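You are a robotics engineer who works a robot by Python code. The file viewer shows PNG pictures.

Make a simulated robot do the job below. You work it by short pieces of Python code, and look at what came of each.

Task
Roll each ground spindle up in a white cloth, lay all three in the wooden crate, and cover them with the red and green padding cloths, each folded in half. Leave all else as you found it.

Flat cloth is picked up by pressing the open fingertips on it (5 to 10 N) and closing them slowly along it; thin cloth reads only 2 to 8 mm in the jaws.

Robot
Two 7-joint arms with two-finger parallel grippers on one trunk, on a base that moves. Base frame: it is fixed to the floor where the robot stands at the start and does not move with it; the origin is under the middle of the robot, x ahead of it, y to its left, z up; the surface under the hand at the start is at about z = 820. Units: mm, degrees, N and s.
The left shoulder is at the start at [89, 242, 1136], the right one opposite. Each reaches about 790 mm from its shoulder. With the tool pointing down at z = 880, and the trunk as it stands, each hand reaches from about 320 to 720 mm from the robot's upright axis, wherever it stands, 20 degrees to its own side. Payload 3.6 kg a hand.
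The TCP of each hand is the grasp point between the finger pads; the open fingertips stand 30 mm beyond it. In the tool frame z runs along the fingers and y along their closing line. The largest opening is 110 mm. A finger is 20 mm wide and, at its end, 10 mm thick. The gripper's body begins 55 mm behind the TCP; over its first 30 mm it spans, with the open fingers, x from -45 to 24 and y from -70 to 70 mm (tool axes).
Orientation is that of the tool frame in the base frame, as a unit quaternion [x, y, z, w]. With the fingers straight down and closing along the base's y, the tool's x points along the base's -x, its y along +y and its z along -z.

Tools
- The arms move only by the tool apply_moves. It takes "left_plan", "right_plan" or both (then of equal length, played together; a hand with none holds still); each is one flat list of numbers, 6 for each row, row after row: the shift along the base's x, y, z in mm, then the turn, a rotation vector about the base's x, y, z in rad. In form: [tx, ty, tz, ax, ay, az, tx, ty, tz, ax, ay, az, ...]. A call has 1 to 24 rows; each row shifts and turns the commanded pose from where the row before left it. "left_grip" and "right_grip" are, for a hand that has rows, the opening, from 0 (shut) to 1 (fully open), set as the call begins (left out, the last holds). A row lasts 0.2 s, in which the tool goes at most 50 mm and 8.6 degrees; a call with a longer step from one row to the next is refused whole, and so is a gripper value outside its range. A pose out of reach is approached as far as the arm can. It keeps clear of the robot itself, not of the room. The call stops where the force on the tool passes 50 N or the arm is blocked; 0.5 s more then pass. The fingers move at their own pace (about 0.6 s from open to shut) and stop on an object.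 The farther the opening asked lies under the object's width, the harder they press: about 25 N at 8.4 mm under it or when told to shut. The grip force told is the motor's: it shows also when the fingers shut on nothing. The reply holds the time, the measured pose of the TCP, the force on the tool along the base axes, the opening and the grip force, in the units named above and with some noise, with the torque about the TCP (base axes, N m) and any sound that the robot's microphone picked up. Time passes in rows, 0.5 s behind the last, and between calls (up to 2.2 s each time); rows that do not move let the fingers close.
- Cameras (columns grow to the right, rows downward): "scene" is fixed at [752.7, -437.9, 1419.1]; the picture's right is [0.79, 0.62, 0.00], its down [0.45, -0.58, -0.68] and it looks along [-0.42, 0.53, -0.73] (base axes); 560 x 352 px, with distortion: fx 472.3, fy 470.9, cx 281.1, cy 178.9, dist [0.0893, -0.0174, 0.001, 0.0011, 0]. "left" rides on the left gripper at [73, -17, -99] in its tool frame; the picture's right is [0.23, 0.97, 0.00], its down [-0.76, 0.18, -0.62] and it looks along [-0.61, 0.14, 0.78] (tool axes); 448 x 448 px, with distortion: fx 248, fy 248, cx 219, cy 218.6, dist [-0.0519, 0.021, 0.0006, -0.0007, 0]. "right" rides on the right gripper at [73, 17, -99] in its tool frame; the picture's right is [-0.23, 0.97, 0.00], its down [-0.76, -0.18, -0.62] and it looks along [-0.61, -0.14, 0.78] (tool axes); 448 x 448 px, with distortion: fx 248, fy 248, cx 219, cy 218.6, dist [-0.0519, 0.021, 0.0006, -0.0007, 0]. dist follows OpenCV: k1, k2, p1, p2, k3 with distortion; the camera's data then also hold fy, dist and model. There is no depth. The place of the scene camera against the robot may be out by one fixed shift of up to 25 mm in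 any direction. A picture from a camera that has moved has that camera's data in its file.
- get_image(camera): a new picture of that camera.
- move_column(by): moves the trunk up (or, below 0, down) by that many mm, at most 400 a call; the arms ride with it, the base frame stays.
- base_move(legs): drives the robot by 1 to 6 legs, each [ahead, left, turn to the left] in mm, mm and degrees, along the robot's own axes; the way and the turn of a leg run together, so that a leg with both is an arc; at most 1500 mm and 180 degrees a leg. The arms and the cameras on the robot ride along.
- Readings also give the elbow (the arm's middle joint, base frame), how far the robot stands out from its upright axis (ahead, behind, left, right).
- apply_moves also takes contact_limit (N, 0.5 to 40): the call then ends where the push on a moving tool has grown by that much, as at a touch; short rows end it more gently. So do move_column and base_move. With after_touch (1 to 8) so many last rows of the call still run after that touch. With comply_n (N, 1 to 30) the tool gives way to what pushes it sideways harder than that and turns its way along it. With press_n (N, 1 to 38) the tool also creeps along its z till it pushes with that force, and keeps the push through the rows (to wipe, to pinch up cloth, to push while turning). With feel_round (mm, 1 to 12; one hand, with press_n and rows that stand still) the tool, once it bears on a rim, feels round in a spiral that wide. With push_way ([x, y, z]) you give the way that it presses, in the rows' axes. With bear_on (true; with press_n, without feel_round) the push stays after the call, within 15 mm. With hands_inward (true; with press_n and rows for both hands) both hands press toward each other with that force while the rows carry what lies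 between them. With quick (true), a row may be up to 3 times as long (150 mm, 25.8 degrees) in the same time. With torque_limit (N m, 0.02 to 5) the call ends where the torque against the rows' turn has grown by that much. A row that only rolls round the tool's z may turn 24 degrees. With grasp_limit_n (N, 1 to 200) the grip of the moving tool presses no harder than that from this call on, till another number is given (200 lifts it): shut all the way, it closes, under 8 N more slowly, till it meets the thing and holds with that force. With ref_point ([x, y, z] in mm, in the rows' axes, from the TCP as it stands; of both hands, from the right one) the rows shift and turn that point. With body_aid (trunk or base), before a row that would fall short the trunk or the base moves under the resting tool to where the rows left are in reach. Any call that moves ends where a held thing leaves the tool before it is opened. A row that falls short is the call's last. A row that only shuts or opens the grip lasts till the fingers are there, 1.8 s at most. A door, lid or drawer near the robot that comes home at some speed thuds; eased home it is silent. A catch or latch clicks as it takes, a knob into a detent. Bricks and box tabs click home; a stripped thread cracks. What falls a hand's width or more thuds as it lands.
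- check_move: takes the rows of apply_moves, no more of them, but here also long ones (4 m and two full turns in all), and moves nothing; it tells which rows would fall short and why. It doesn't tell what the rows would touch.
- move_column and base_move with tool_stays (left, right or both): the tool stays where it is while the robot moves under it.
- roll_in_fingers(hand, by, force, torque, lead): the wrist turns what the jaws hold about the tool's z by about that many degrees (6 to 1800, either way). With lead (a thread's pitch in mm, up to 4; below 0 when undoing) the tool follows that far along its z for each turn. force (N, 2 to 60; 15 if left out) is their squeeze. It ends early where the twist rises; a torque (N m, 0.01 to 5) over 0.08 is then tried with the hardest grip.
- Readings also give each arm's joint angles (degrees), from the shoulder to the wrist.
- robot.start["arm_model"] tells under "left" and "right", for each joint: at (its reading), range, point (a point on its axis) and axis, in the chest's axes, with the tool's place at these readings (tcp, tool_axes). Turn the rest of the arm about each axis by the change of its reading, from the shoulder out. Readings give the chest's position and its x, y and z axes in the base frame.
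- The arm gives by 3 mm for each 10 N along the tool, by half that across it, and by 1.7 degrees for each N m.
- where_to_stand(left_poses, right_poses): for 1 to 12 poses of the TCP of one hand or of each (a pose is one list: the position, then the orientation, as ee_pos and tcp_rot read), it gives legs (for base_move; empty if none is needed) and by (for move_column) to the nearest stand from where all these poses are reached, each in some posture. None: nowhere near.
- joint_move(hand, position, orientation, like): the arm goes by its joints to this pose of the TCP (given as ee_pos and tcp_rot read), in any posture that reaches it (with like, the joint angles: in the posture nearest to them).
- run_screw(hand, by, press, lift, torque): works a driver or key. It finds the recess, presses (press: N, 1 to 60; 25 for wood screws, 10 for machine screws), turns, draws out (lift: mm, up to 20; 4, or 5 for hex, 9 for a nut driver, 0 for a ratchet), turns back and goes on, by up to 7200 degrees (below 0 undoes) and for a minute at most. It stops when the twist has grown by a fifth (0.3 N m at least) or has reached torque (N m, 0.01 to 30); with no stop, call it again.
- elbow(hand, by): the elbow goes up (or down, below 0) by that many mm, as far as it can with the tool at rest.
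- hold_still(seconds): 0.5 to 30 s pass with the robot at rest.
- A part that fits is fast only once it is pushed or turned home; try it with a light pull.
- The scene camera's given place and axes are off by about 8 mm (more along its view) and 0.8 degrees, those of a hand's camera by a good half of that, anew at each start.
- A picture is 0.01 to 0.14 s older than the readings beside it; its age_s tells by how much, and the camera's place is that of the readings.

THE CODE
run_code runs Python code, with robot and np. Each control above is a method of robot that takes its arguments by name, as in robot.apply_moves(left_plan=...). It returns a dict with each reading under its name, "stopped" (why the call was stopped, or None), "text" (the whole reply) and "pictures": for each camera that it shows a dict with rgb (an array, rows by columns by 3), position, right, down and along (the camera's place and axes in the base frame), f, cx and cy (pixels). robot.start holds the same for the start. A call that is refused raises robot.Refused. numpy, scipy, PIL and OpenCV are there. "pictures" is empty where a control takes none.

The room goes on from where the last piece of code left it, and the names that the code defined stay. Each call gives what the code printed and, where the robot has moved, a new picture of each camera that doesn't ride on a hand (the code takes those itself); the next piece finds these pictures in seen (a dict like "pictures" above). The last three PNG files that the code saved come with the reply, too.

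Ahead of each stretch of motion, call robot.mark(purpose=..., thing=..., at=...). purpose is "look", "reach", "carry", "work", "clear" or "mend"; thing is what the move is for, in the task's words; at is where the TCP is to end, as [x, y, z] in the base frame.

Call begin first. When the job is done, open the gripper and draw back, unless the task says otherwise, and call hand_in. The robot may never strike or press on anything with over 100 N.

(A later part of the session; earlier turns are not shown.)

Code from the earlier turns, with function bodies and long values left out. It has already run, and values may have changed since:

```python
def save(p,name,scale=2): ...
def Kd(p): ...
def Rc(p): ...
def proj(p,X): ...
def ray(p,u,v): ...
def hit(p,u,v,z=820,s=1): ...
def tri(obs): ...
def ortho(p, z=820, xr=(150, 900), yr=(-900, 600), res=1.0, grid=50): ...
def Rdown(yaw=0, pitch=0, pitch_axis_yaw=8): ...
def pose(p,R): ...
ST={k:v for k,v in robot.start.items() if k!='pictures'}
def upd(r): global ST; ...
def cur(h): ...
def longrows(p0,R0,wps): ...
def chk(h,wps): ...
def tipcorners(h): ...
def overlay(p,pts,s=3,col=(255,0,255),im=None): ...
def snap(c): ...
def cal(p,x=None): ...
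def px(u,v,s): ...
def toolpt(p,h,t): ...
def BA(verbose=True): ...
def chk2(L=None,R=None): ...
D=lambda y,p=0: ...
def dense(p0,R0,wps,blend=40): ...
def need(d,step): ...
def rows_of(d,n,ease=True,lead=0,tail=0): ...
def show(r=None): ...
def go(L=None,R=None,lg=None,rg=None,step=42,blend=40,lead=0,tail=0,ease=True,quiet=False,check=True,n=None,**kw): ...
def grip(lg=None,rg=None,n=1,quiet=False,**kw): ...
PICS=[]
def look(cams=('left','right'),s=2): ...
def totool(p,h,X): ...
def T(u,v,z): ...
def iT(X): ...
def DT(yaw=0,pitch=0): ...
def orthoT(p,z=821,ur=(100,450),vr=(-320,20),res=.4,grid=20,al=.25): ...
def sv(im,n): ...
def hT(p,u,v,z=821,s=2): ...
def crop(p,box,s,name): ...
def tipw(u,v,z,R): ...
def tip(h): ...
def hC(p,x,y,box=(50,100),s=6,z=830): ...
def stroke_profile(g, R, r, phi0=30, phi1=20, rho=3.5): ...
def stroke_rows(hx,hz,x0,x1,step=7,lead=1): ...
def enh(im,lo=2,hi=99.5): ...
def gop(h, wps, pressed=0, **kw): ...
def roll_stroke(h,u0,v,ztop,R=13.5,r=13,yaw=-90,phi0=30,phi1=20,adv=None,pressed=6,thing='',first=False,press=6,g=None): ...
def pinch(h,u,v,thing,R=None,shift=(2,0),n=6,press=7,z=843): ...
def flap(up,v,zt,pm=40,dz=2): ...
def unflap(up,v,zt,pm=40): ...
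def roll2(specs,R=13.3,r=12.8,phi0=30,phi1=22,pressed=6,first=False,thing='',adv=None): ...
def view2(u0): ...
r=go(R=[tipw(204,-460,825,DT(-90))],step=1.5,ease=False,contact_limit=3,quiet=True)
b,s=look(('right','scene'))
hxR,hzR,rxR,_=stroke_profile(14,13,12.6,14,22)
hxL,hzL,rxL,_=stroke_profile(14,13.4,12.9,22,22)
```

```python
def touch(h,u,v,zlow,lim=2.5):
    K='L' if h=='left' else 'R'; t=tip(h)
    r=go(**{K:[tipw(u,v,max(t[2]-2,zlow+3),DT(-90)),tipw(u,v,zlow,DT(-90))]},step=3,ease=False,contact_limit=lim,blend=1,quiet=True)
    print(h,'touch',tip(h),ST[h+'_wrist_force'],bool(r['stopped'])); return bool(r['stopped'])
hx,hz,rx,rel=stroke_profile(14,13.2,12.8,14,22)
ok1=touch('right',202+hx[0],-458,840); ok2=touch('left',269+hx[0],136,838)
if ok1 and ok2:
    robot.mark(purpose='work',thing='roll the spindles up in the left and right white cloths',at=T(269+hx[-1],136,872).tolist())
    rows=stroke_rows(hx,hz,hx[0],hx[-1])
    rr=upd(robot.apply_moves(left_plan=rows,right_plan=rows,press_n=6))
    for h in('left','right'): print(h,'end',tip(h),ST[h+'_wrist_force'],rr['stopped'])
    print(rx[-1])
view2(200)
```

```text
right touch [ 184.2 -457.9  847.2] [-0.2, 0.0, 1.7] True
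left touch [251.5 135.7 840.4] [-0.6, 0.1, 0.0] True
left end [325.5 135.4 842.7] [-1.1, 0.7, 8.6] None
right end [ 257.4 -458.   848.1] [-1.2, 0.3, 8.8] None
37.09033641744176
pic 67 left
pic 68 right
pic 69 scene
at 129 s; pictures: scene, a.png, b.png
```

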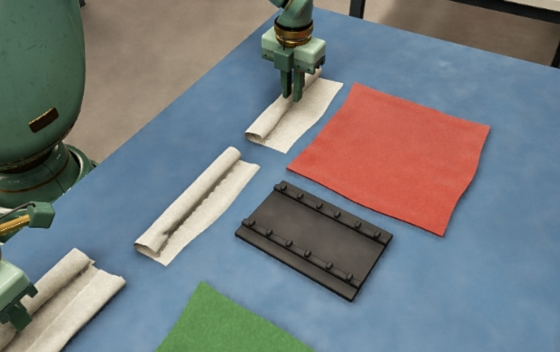

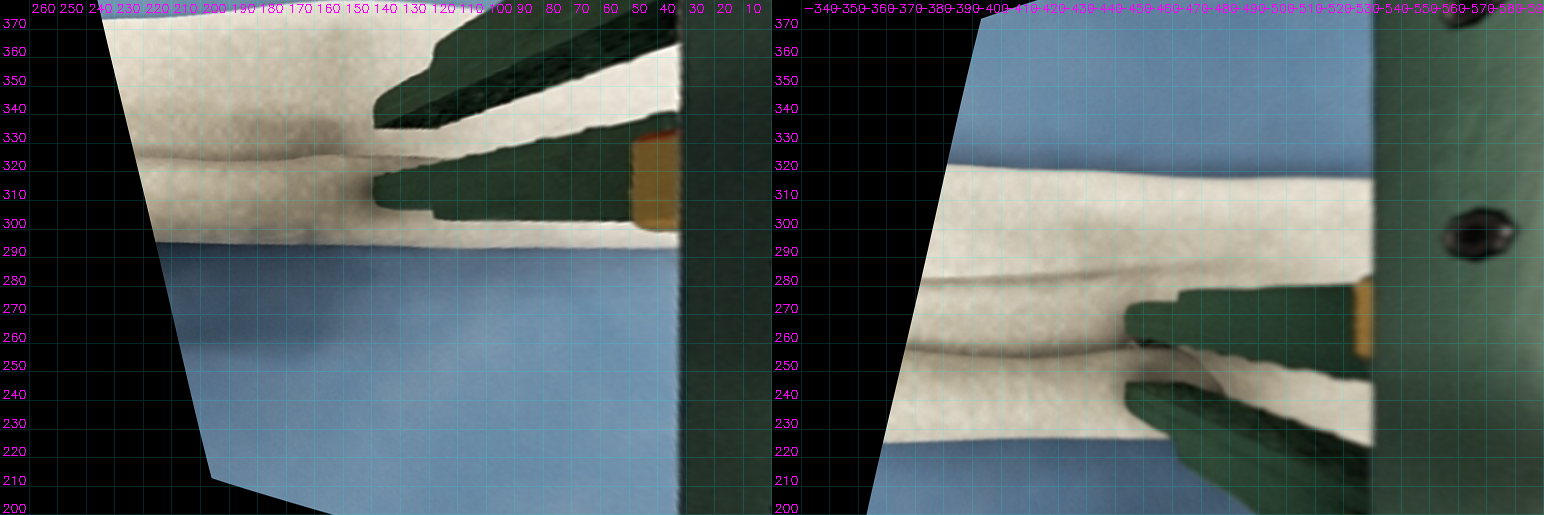

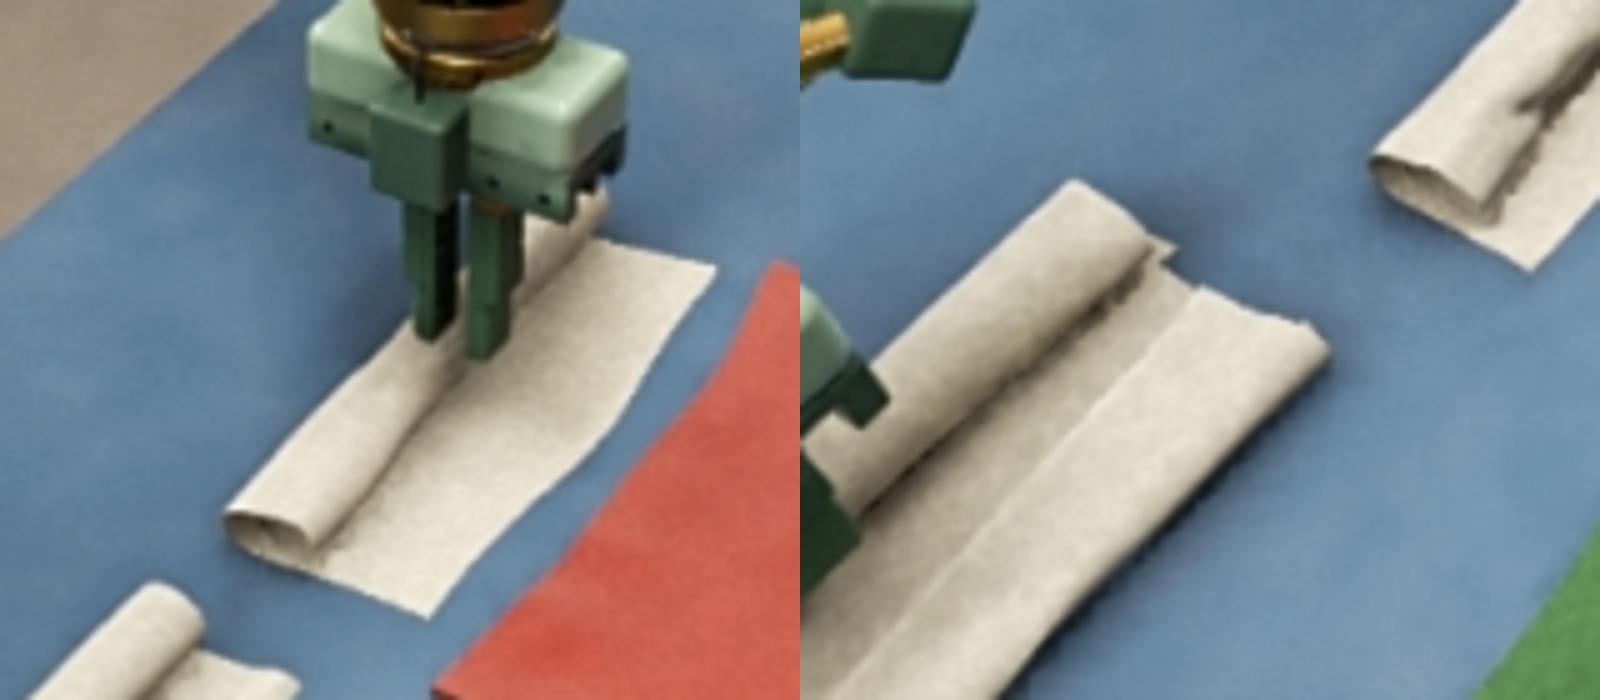

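```python
def avg(c,n=6):
    ps=[snap(c) for _ in range(n)]; p=dict(ps[0]); p['rgb']=np.mean([q['rgb'].astype(float) for q in ps],0).round().astype(np.uint8); return p
s=avg('scene'); crop(s,(60,235,140,325),12,'a.png'); save(PICS[68],'right.png')
crop(PICS[61],(20,200,140,352),7,'b.png')
```

```text
at 129 s; pictures: a.png, right.png, b.png
```

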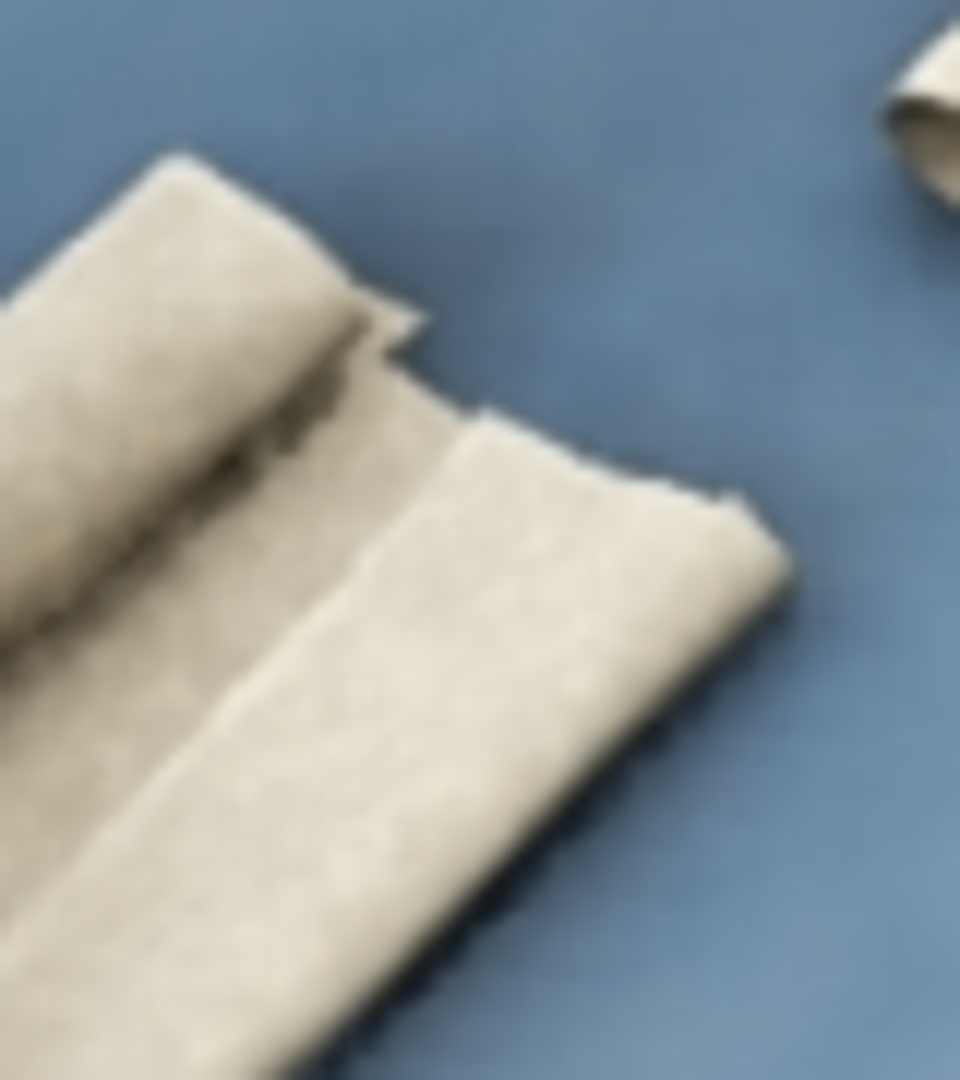

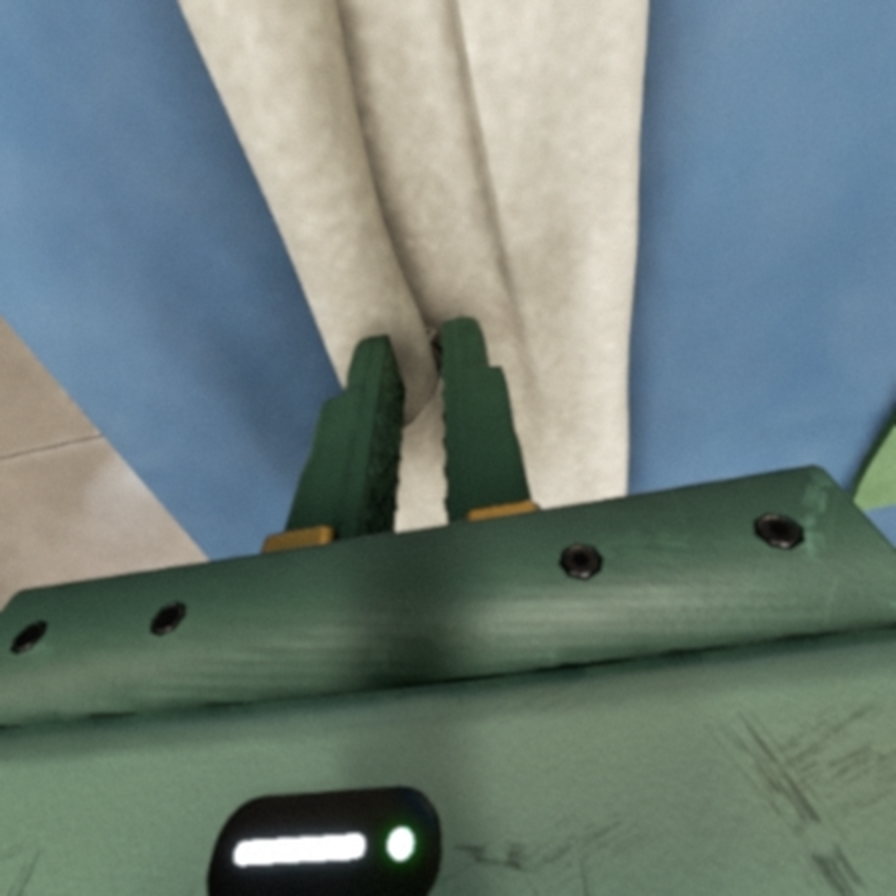

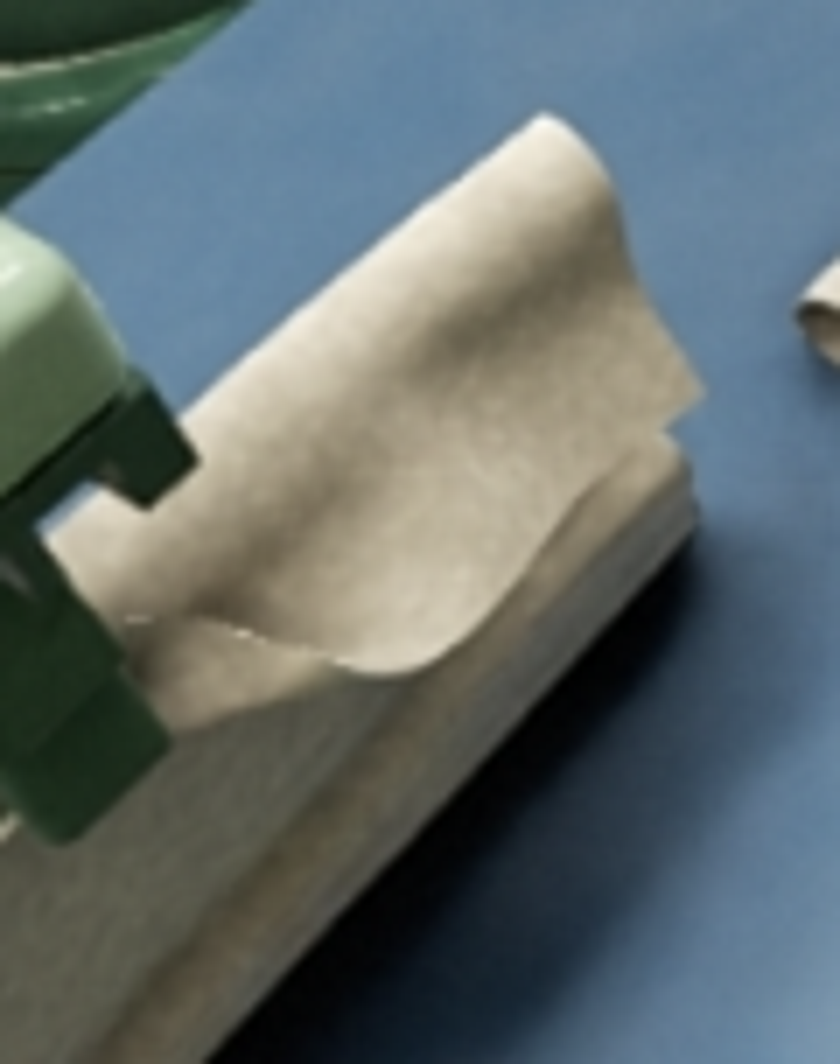

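```python
def rear_of(p,v,ug,z):
    im=orthoT(p,z=z,ur=(ug-45,ug+25),vr=(v+22,v+55),res=.25,grid=0).astype(float)
    w=(im[...,0]-im[...,2]>-4)&(im.sum(2)>150)
    prof=w.mean(1); us=ug+25-np.arange(len(prof))*.25
    idx=np.where(prof>.5)[0]
    return float(us[idx.max()])
ZC={'left':831,'right':836}; ZTOP={'left':843.5,'right':848}
def back(specs,thing):
    W={}
    for h,(u0,v) in specs.items():
        t=tip(h); o=np.array([0,0,.3*max(0,ST[h+'_wrist_force'][2])]); zt=ZTOP[h]
        w=[tipw(t[0],t[1],zt+13,DT(-90)),tipw(u0-17,v,zt+13,DT(-90)),tipw(u0-19,v,zt+6,DT(-90))]
        W['L' if h=='left' else 'R']=[(p+o,q) for p,q in w]
    h0=list(specs)[0]
    robot.mark(purpose='work',thing=thing,at=T(specs[h0][0]-19,specs[h0][1],ZTOP[h0]+36).tolist())
    go(**W,step=18,blend=8,quiet=True)
    out={}
    for h,(u0,v) in specs.items():
        p=snap(h); PICS.append(p); out[h]=rear_of(p,v,u0,ZC[h])+14; print(h,'roll at',out[h],'expected',u0,'pic',len(PICS)-1)
    return out
def stroke(specs,thing,R=13.6,r=13.1,phi0=14,phi1=22,adv=None):
    hx,hz,rx,rel=stroke_profile(14,R,r,phi0,phi1); x1=hx[-1] if adv is None else np.interp(adv,rx,hx)
    for h,(u0,v) in specs.items(): assert touch(h,u0+hx[0],v,ZTOP[h]-6)
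    h0=list(specs)[0]
    robot.mark(purpose='work',thing=thing,at=T(specs[h0][0]+x1,specs[h0][1],ZTOP[h0]+30).tolist())
    rows=stroke_rows(hx,hz,hx[0],x1)
    rr=upd(robot.apply_moves(**{h+'_plan':rows for h in specs},press_n=6))
    for h in specs: print(h,'end',tip(h),ST[h+'_wrist_force'],rr['stopped'],'roll expected',round(specs[h][0]+np.interp(x1,hx,rx),1))
TG='roll the spindles up in the left and right white cloths'
print(rear_of(PICS[67],136,308,831),rear_of(PICS[68],-458,240,836))
m=back({'left':(308,136),'right':(240,-458)},TG)
if abs(m['left']-306)<9 and abs(m['right']-238)<9:
    stroke({'left':(m['left'],136),'right':(m['right'],-458)},TG)
view2(240)
```

```text
295.0 227.0
left roll at 305.5 expected 308 pic 70
right roll at 210.5 expected 240 pic 71
pic 72 left
pic 73 right
pic 74 scene
at 131 s; pictures: scene, a.png, b.png
```

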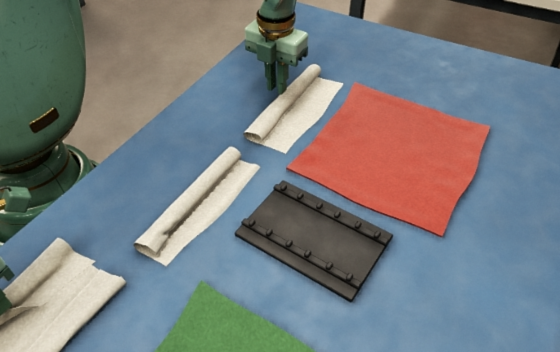

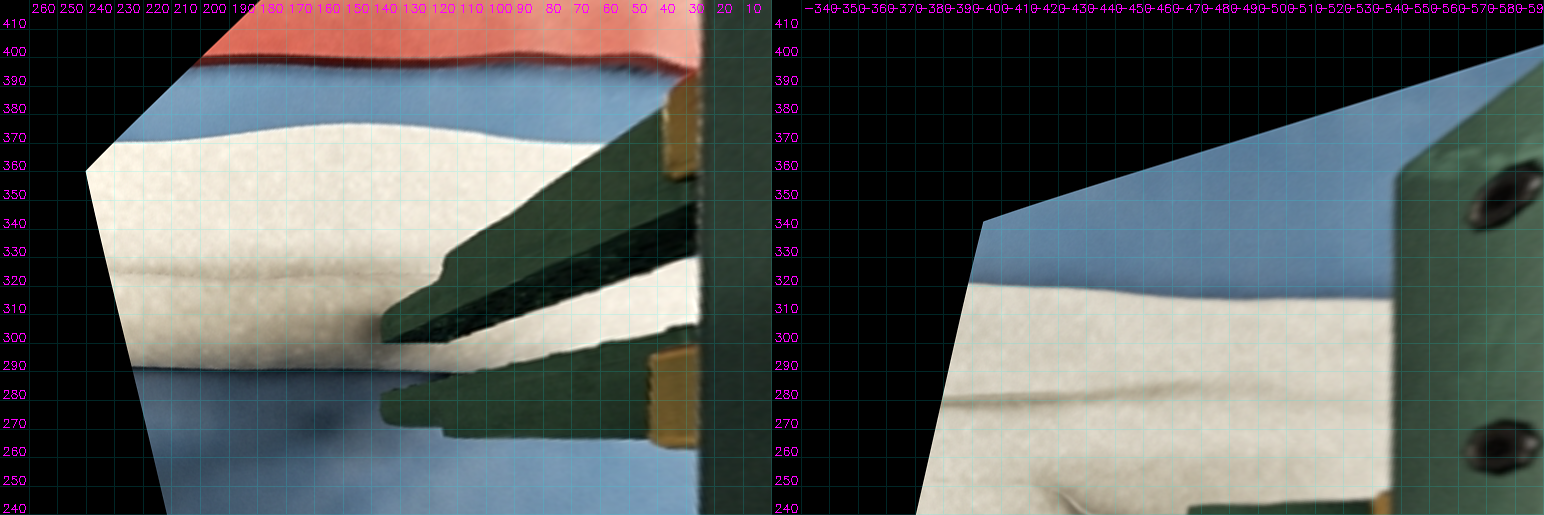

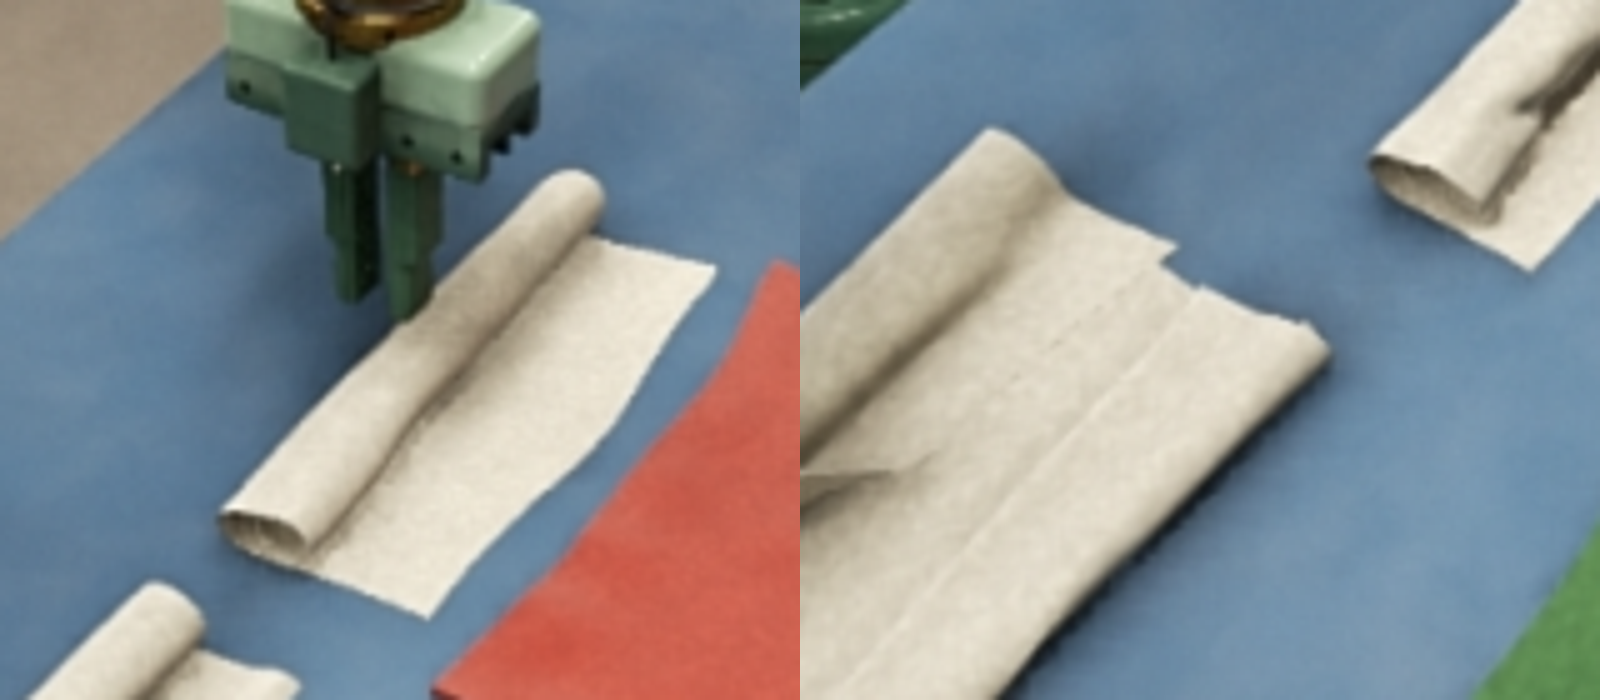

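```python
stroke({'left':(305,136)},'roll the spindle up in the left white cloth',phi0=18,phi1=22)
view2(180)
print(rear_of(PICS[-3],136,343,831)+14,rear_of(PICS[-2],-458,210,836)+14)
```

```text
left touch [286.6 136.3 840.7] [-0.8, 0.1, 0.4] True
left end [363.  136.9 842.1] [-1.4, 0.6, 8.0] None roll expected 343.2
pic 75 left
pic 76 right
pic 77 scene
345.25 210.5
at 136 s; pictures: scene, a.png, b.png
```

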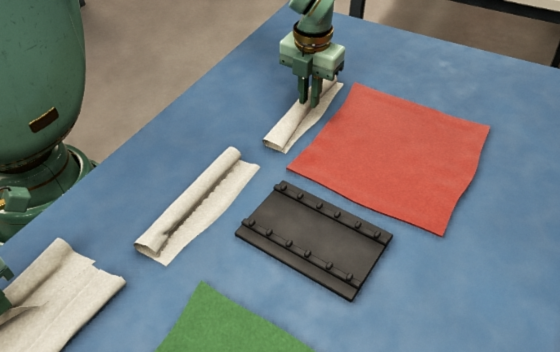

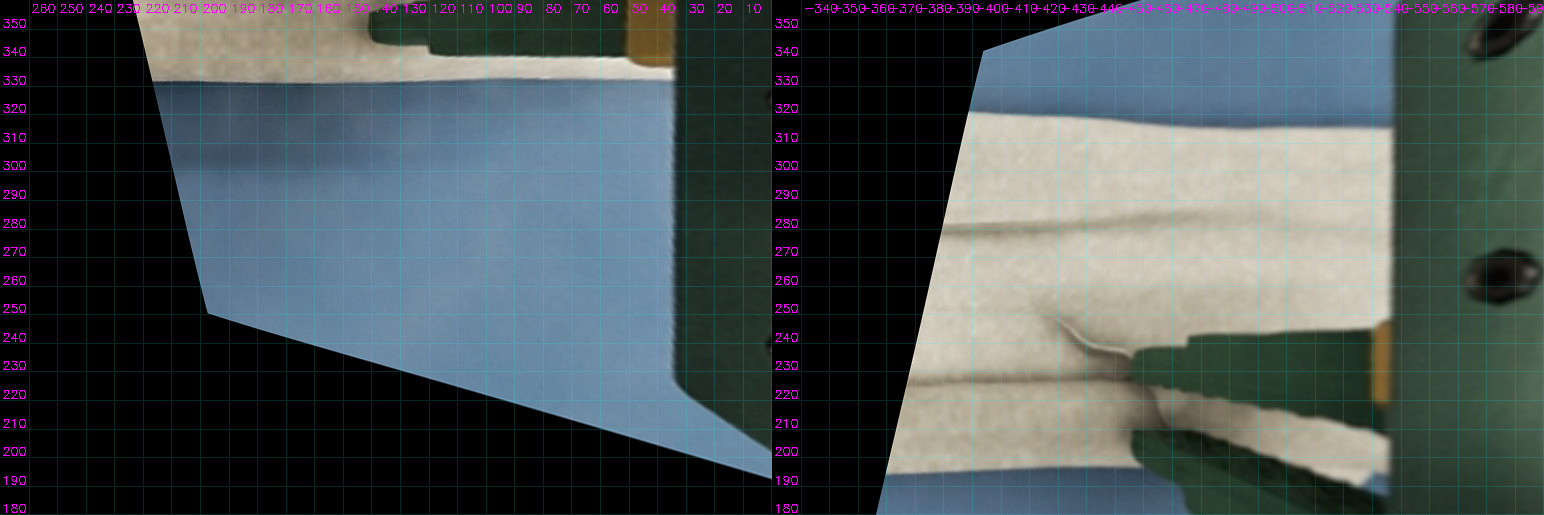

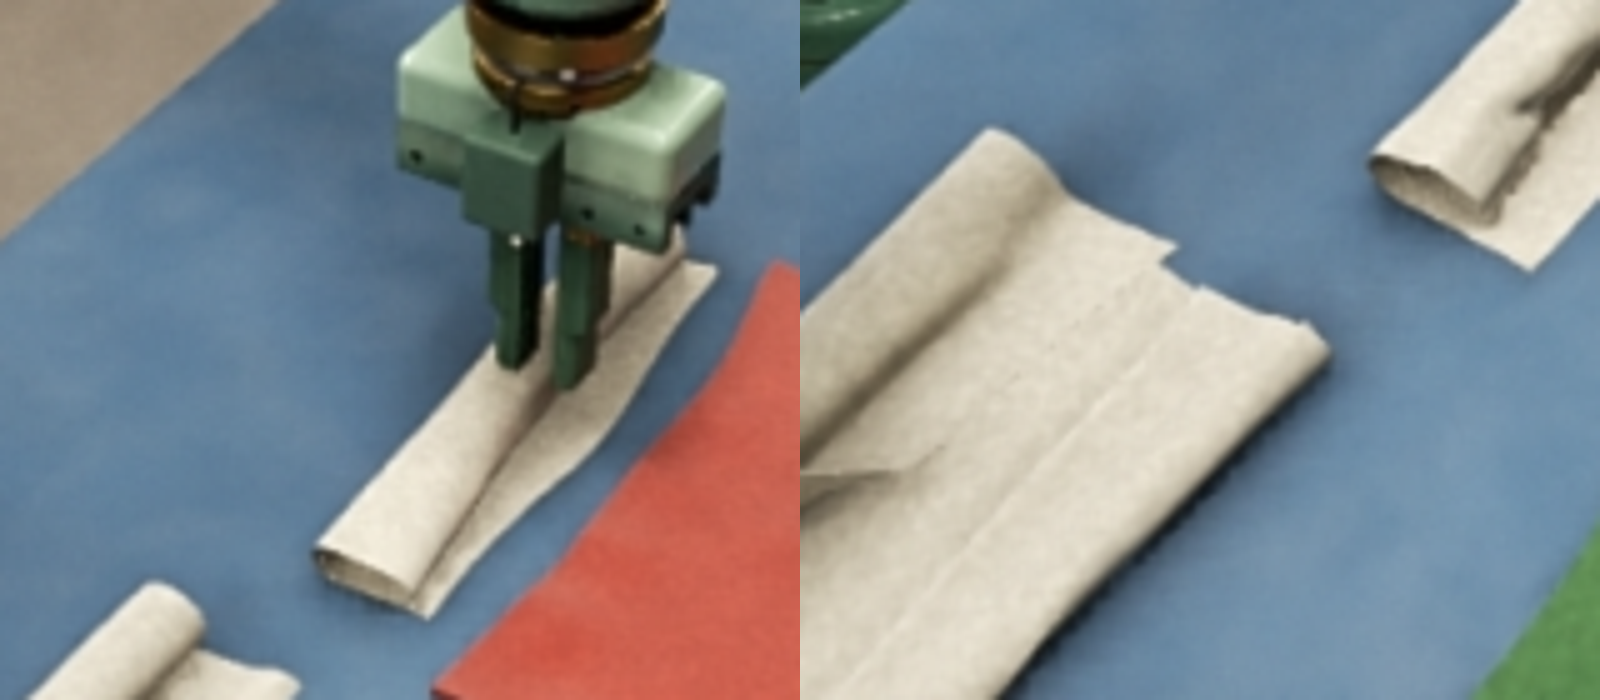

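```python
def stroke(specs,thing,R=13.6,r=13.1,phi0=14,phi1=22,adv=None,press=6):
    hx,hz,rx,rel=stroke_profile(14,R,r,phi0,phi1); x1=hx[-1] if adv is None else np.interp(adv,rx,hx)
    for h,(u0,v) in specs.items():
        if abs(tip(h)[0]-u0-hx[0])>5:
            go(**{'L' if h=='left' else 'R':[tipw(u0+hx[0]+3,v,ZTOP[h]+7,DT(-90)),tipw(u0+hx[0],v,ZTOP[h]+3,DT(-90))]},step=12,blend=3,quiet=True)
        assert touch(h,u0+hx[0],v,ZTOP[h]-7)
    h0=list(specs)[0]
    robot.mark(purpose='work',thing=thing,at=T(specs[h0][0]+x1,specs[h0][1],ZTOP[h0]+30).tolist())
    rows=stroke_rows(hx,hz,hx[0],x1)
    rr=upd(robot.apply_moves(**{h+'_plan':rows for h in specs},press_n=press))
    for h in specs: print(h,'end',tip(h),ST[h+'_wrist_force'],rr['stopped'],'roll expected',round(specs[h][0]+np.interp(x1,hx,rx),1))
robot.mark(purpose='work',thing='roll the spindle up in the right white cloth',at=T(190,-462,878).tolist())
stroke({'right':(210.5,-462)},'roll the spindle up in the right white cloth',R=13.4,r=13,phi0=26,phi1=32,press=5)
b,s=look(('right','scene')); print(rear_of(b,-462,255,836)+14)
sv(orthoT(b,z=836,ur=(190,360),vr=(-600,-330),res=.3,grid=10,al=.15),'a.png')
crop(s,(0,212,200,352),6,'scene.png')
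```

```text
right touch [ 189.  -462.1  840.9] [-0.1, -0.2, 0.4] False
Traceback (most recent call last):
  File "code56", line 14, in <module>
    stroke({'right':(210.5,-462)},'roll the spindle up in the right white cloth',R=13.4,r=13,phi0=26,phi1=32,press=5)
    ~~~~~~^^^^^^^^^^^^^^^^^^^^^^^^^^^^^^^^^^^^^^^^^^^^^^^^^^^^^^^^^^^^^^^^^^^^^^^^^^^^^^^^^^^^^^^^^^^^^^^^^^^^^^^^^^^
  File "code56", line 7, in stroke
    assert touch(h,u0+hx[0],v,ZTOP[h]-7)
           ~~~~~^^^^^^^^^^^^^^^^^^^^^^^^
AssertionError
at 139 s; pictures: scene
```

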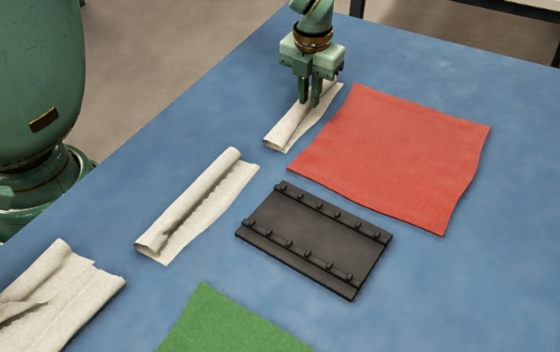

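```python
b=avg('right'); PICS.append(b); save(b,'right.png')
sv(orthoT(b,z=836,ur=(160,280),vr=(-560,-360),res=.2,grid=10,al=.15),'a.png')
s=avg('scene'); crop(s,(0,222,140,352),8,'scene.png'); show()
```

```text
left [343.2 181.2 872.1] rpy [  0.2  -0.  -82.7] w 13.8 g 0.3 F [-1.3, 0.8, 7.7] T [0.04, 0.06, 0.0] q [80.0, 48.6, -72.1, 88.0, 112.2, -111.1, -16.8]
right [ 245.3 -434.6  870.9] rpy [  0.1  -0.3 -82.8] w 13.6 g 0.1 F [-0.1, -0.2, 0.4] T [0.03, 0.04, 0.0] q [109.7, 69.2, -116.4, 131.5, -126.4, 88.7, -52.9]
at 139 s; pictures: right.png, a.png, scene.png
```

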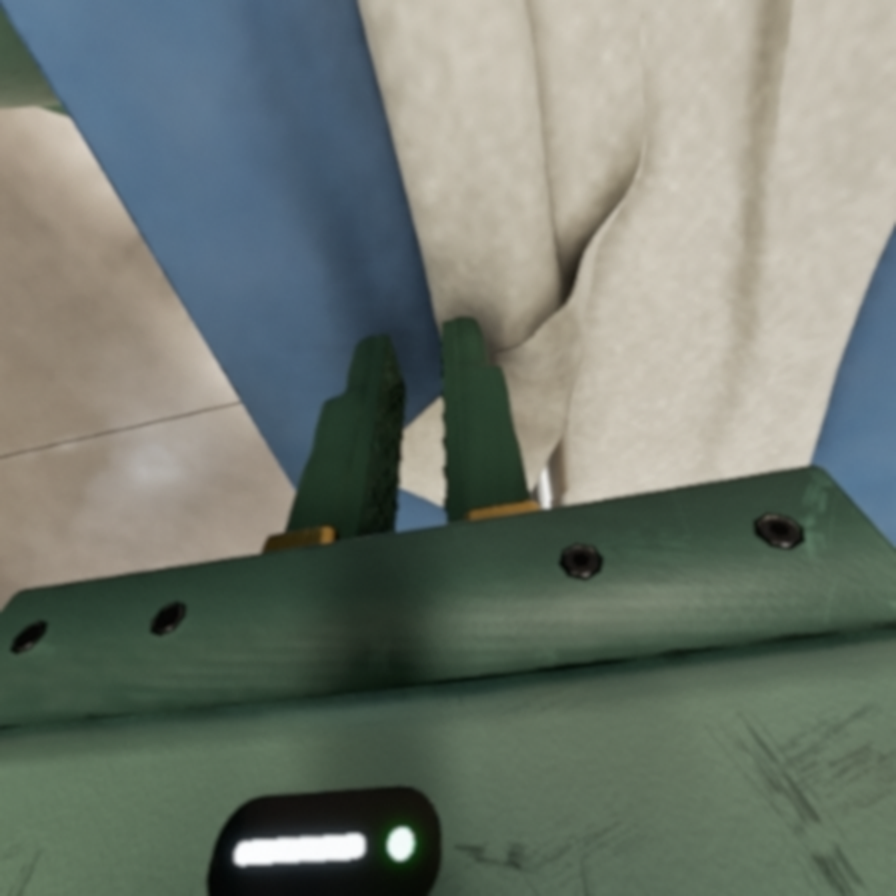

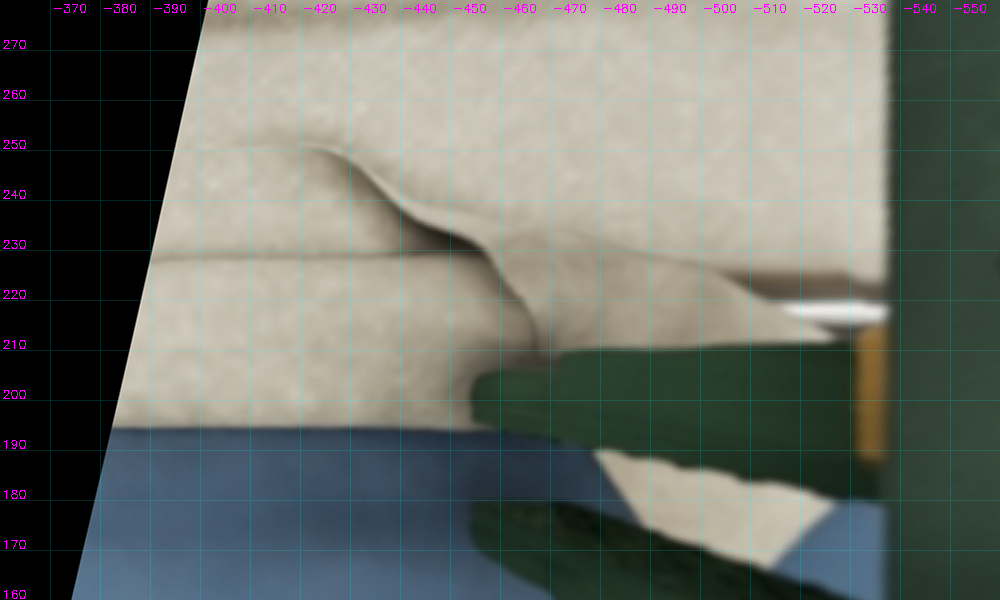

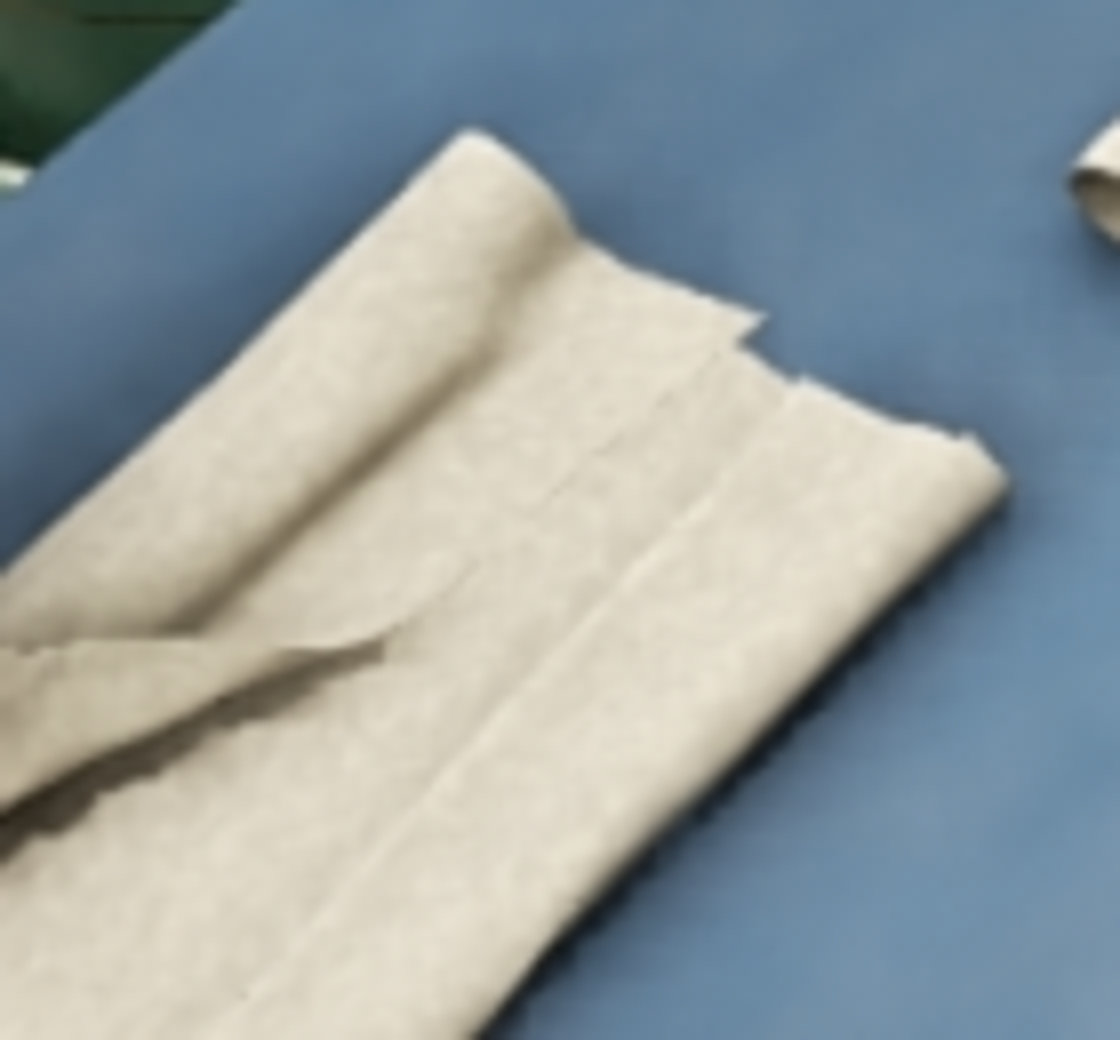

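```python
go(R=[tipw(189.5,-462,853,DT(-90)),tipw(196,-462,852,DT(-90))],step=8,blend=4,quiet=True)
stroke({'right':(215,-462)},'roll the spindle up in the right white cloth',R=13.4,r=13,phi0=20,phi1=32,press=5)
b,s=look(('right','scene')); print(rear_of(b,-462,255,836)+14)
sv(orthoT(b,z=836,ur=(190,360),vr=(-600,-330),res=.3,grid=10,al=.15),'a.png')
crop(s,(0,212,200,352),6,'scene.png')
```

```text
right touch [ 196.6 -461.7  846.7] [-0.4, -0.7, 1.6] True
right end [ 280.3 -461.8  846. ] [1.0, -0.2, 3.6] None roll expected 256.8
pic 79 right
pic 80 scene
254.75
at 144 s; pictures: scene, right.png, a.png, scene.png
```

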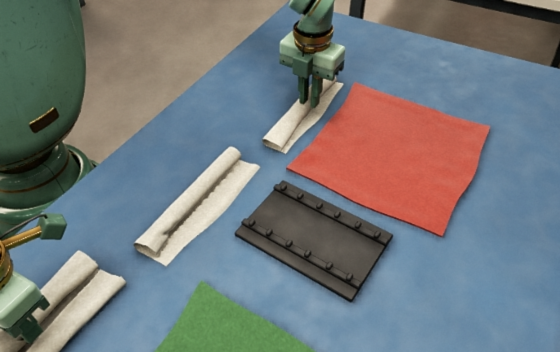

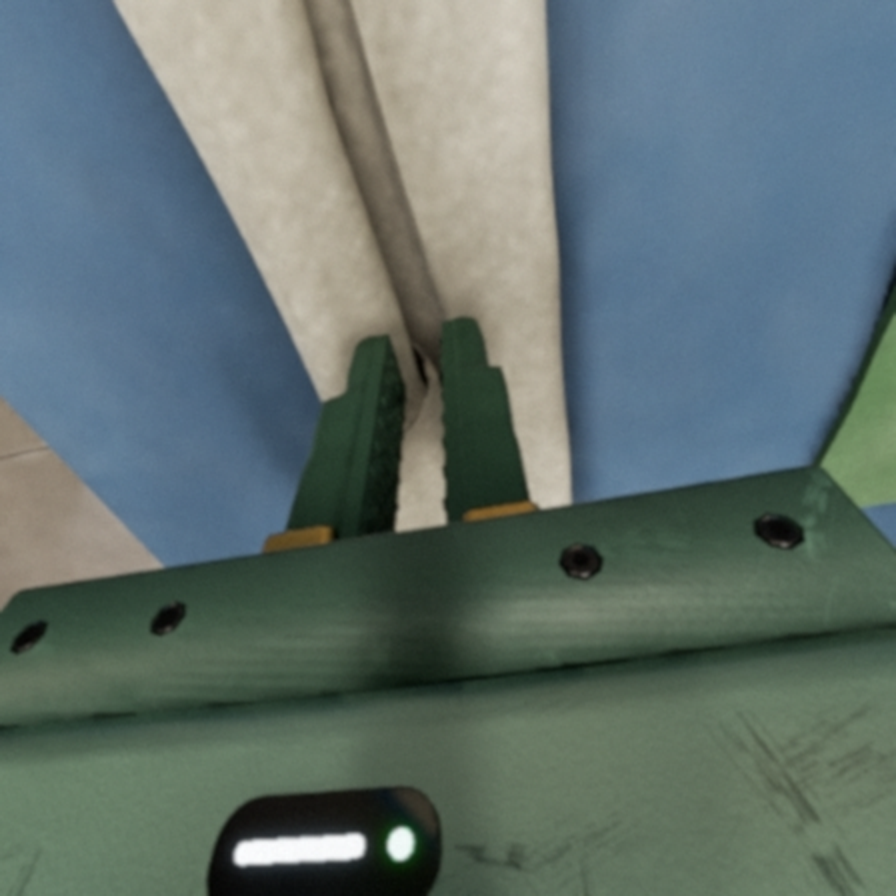

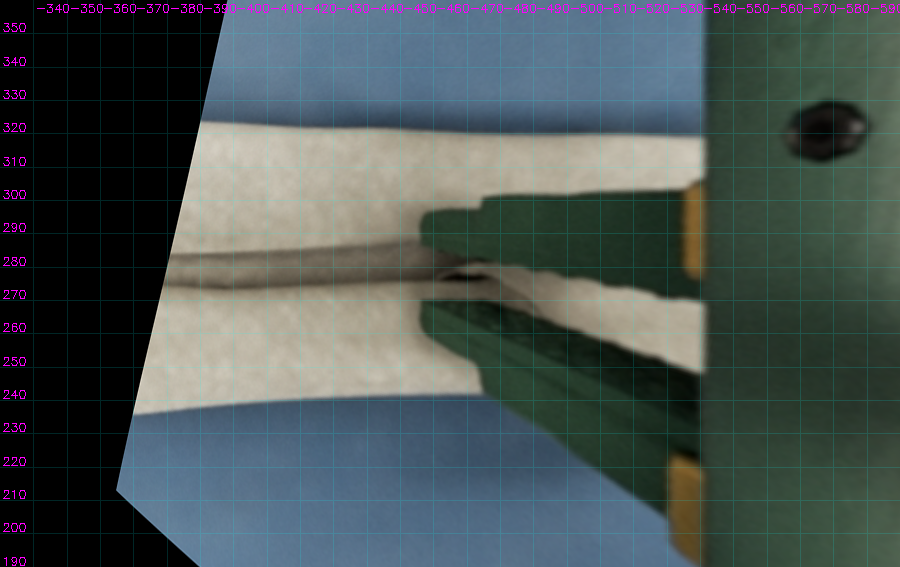

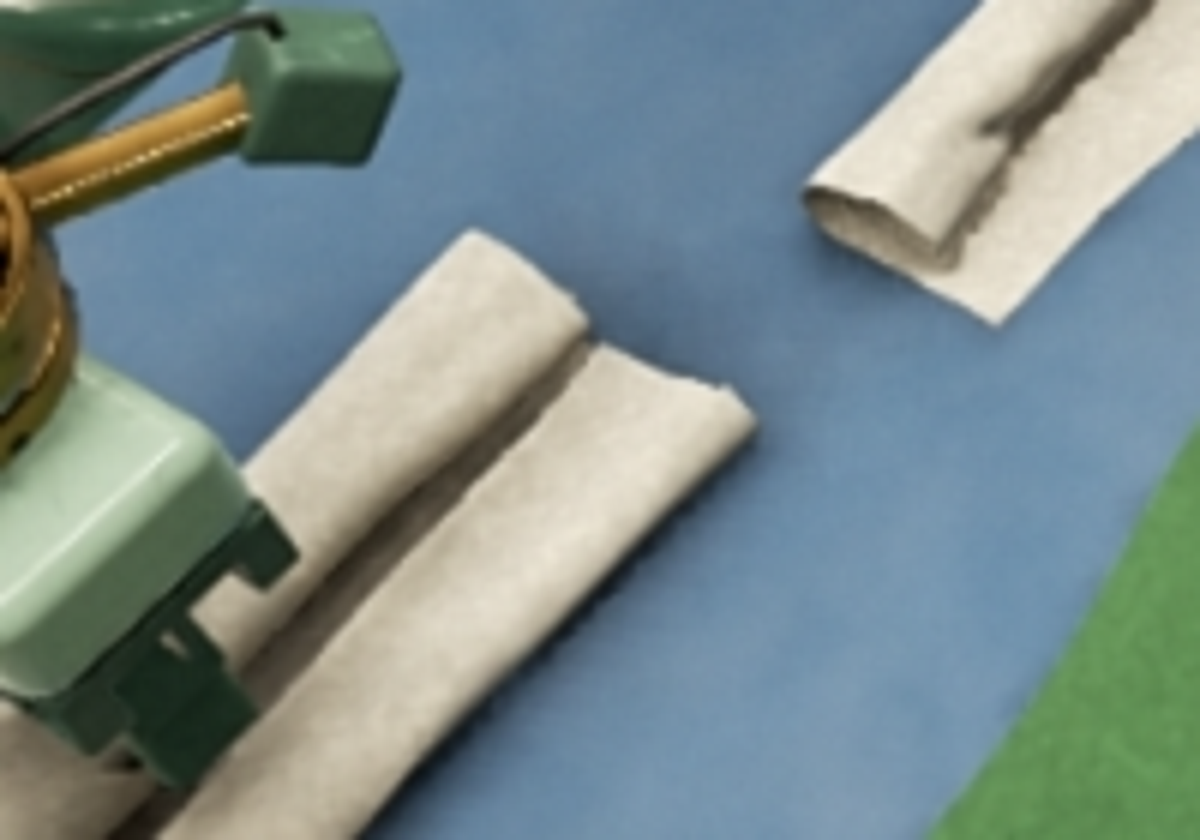

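```python
def skip(specs,rel=-16,depth=1.8):
    a={}
    for h,u0 in specs.items():
        t=tip(h); zc=t[2]-.3*max(0,ST[h+'_wrist_force'][2]); du=u0+rel-t[0]; zt=ZTOP[h]
        rows=[(0,zt+5.5-zc),(du*.88,1.5),(du*.12,-7-depth)]
        a[h+'_plan']=[float(x) for d,z in rows for x in list(T(d,0,z))+[0,0,0]]
    r=upd(robot.apply_moves(**a))
    for h in specs: print(h,'landed',tip(h),ST[h+'_wrist_force'],r['stopped'])
robot.mark(purpose='work',thing='roll the spindle up in the right white cloth',at=T(242,-462,878).tolist())
skip({'right':258})
b,s=look(('right','scene')); print(rear_of(b,-462,255,836)+14)
sv(orthoT(b,z=836,ur=(190,360),vr=(-600,-330),res=.3,grid=10,al=.15),'a.png')
crop(s,(0,212,200,352),6,'scene.png')
```

```text
right landed [ 240.7 -461.7  847.3] [-0.1, -0.3, 2.7] None
pic 81 right
pic 82 scene
235.5
at 147 s; pictures: scene, right.png, a.png, scene.png
```

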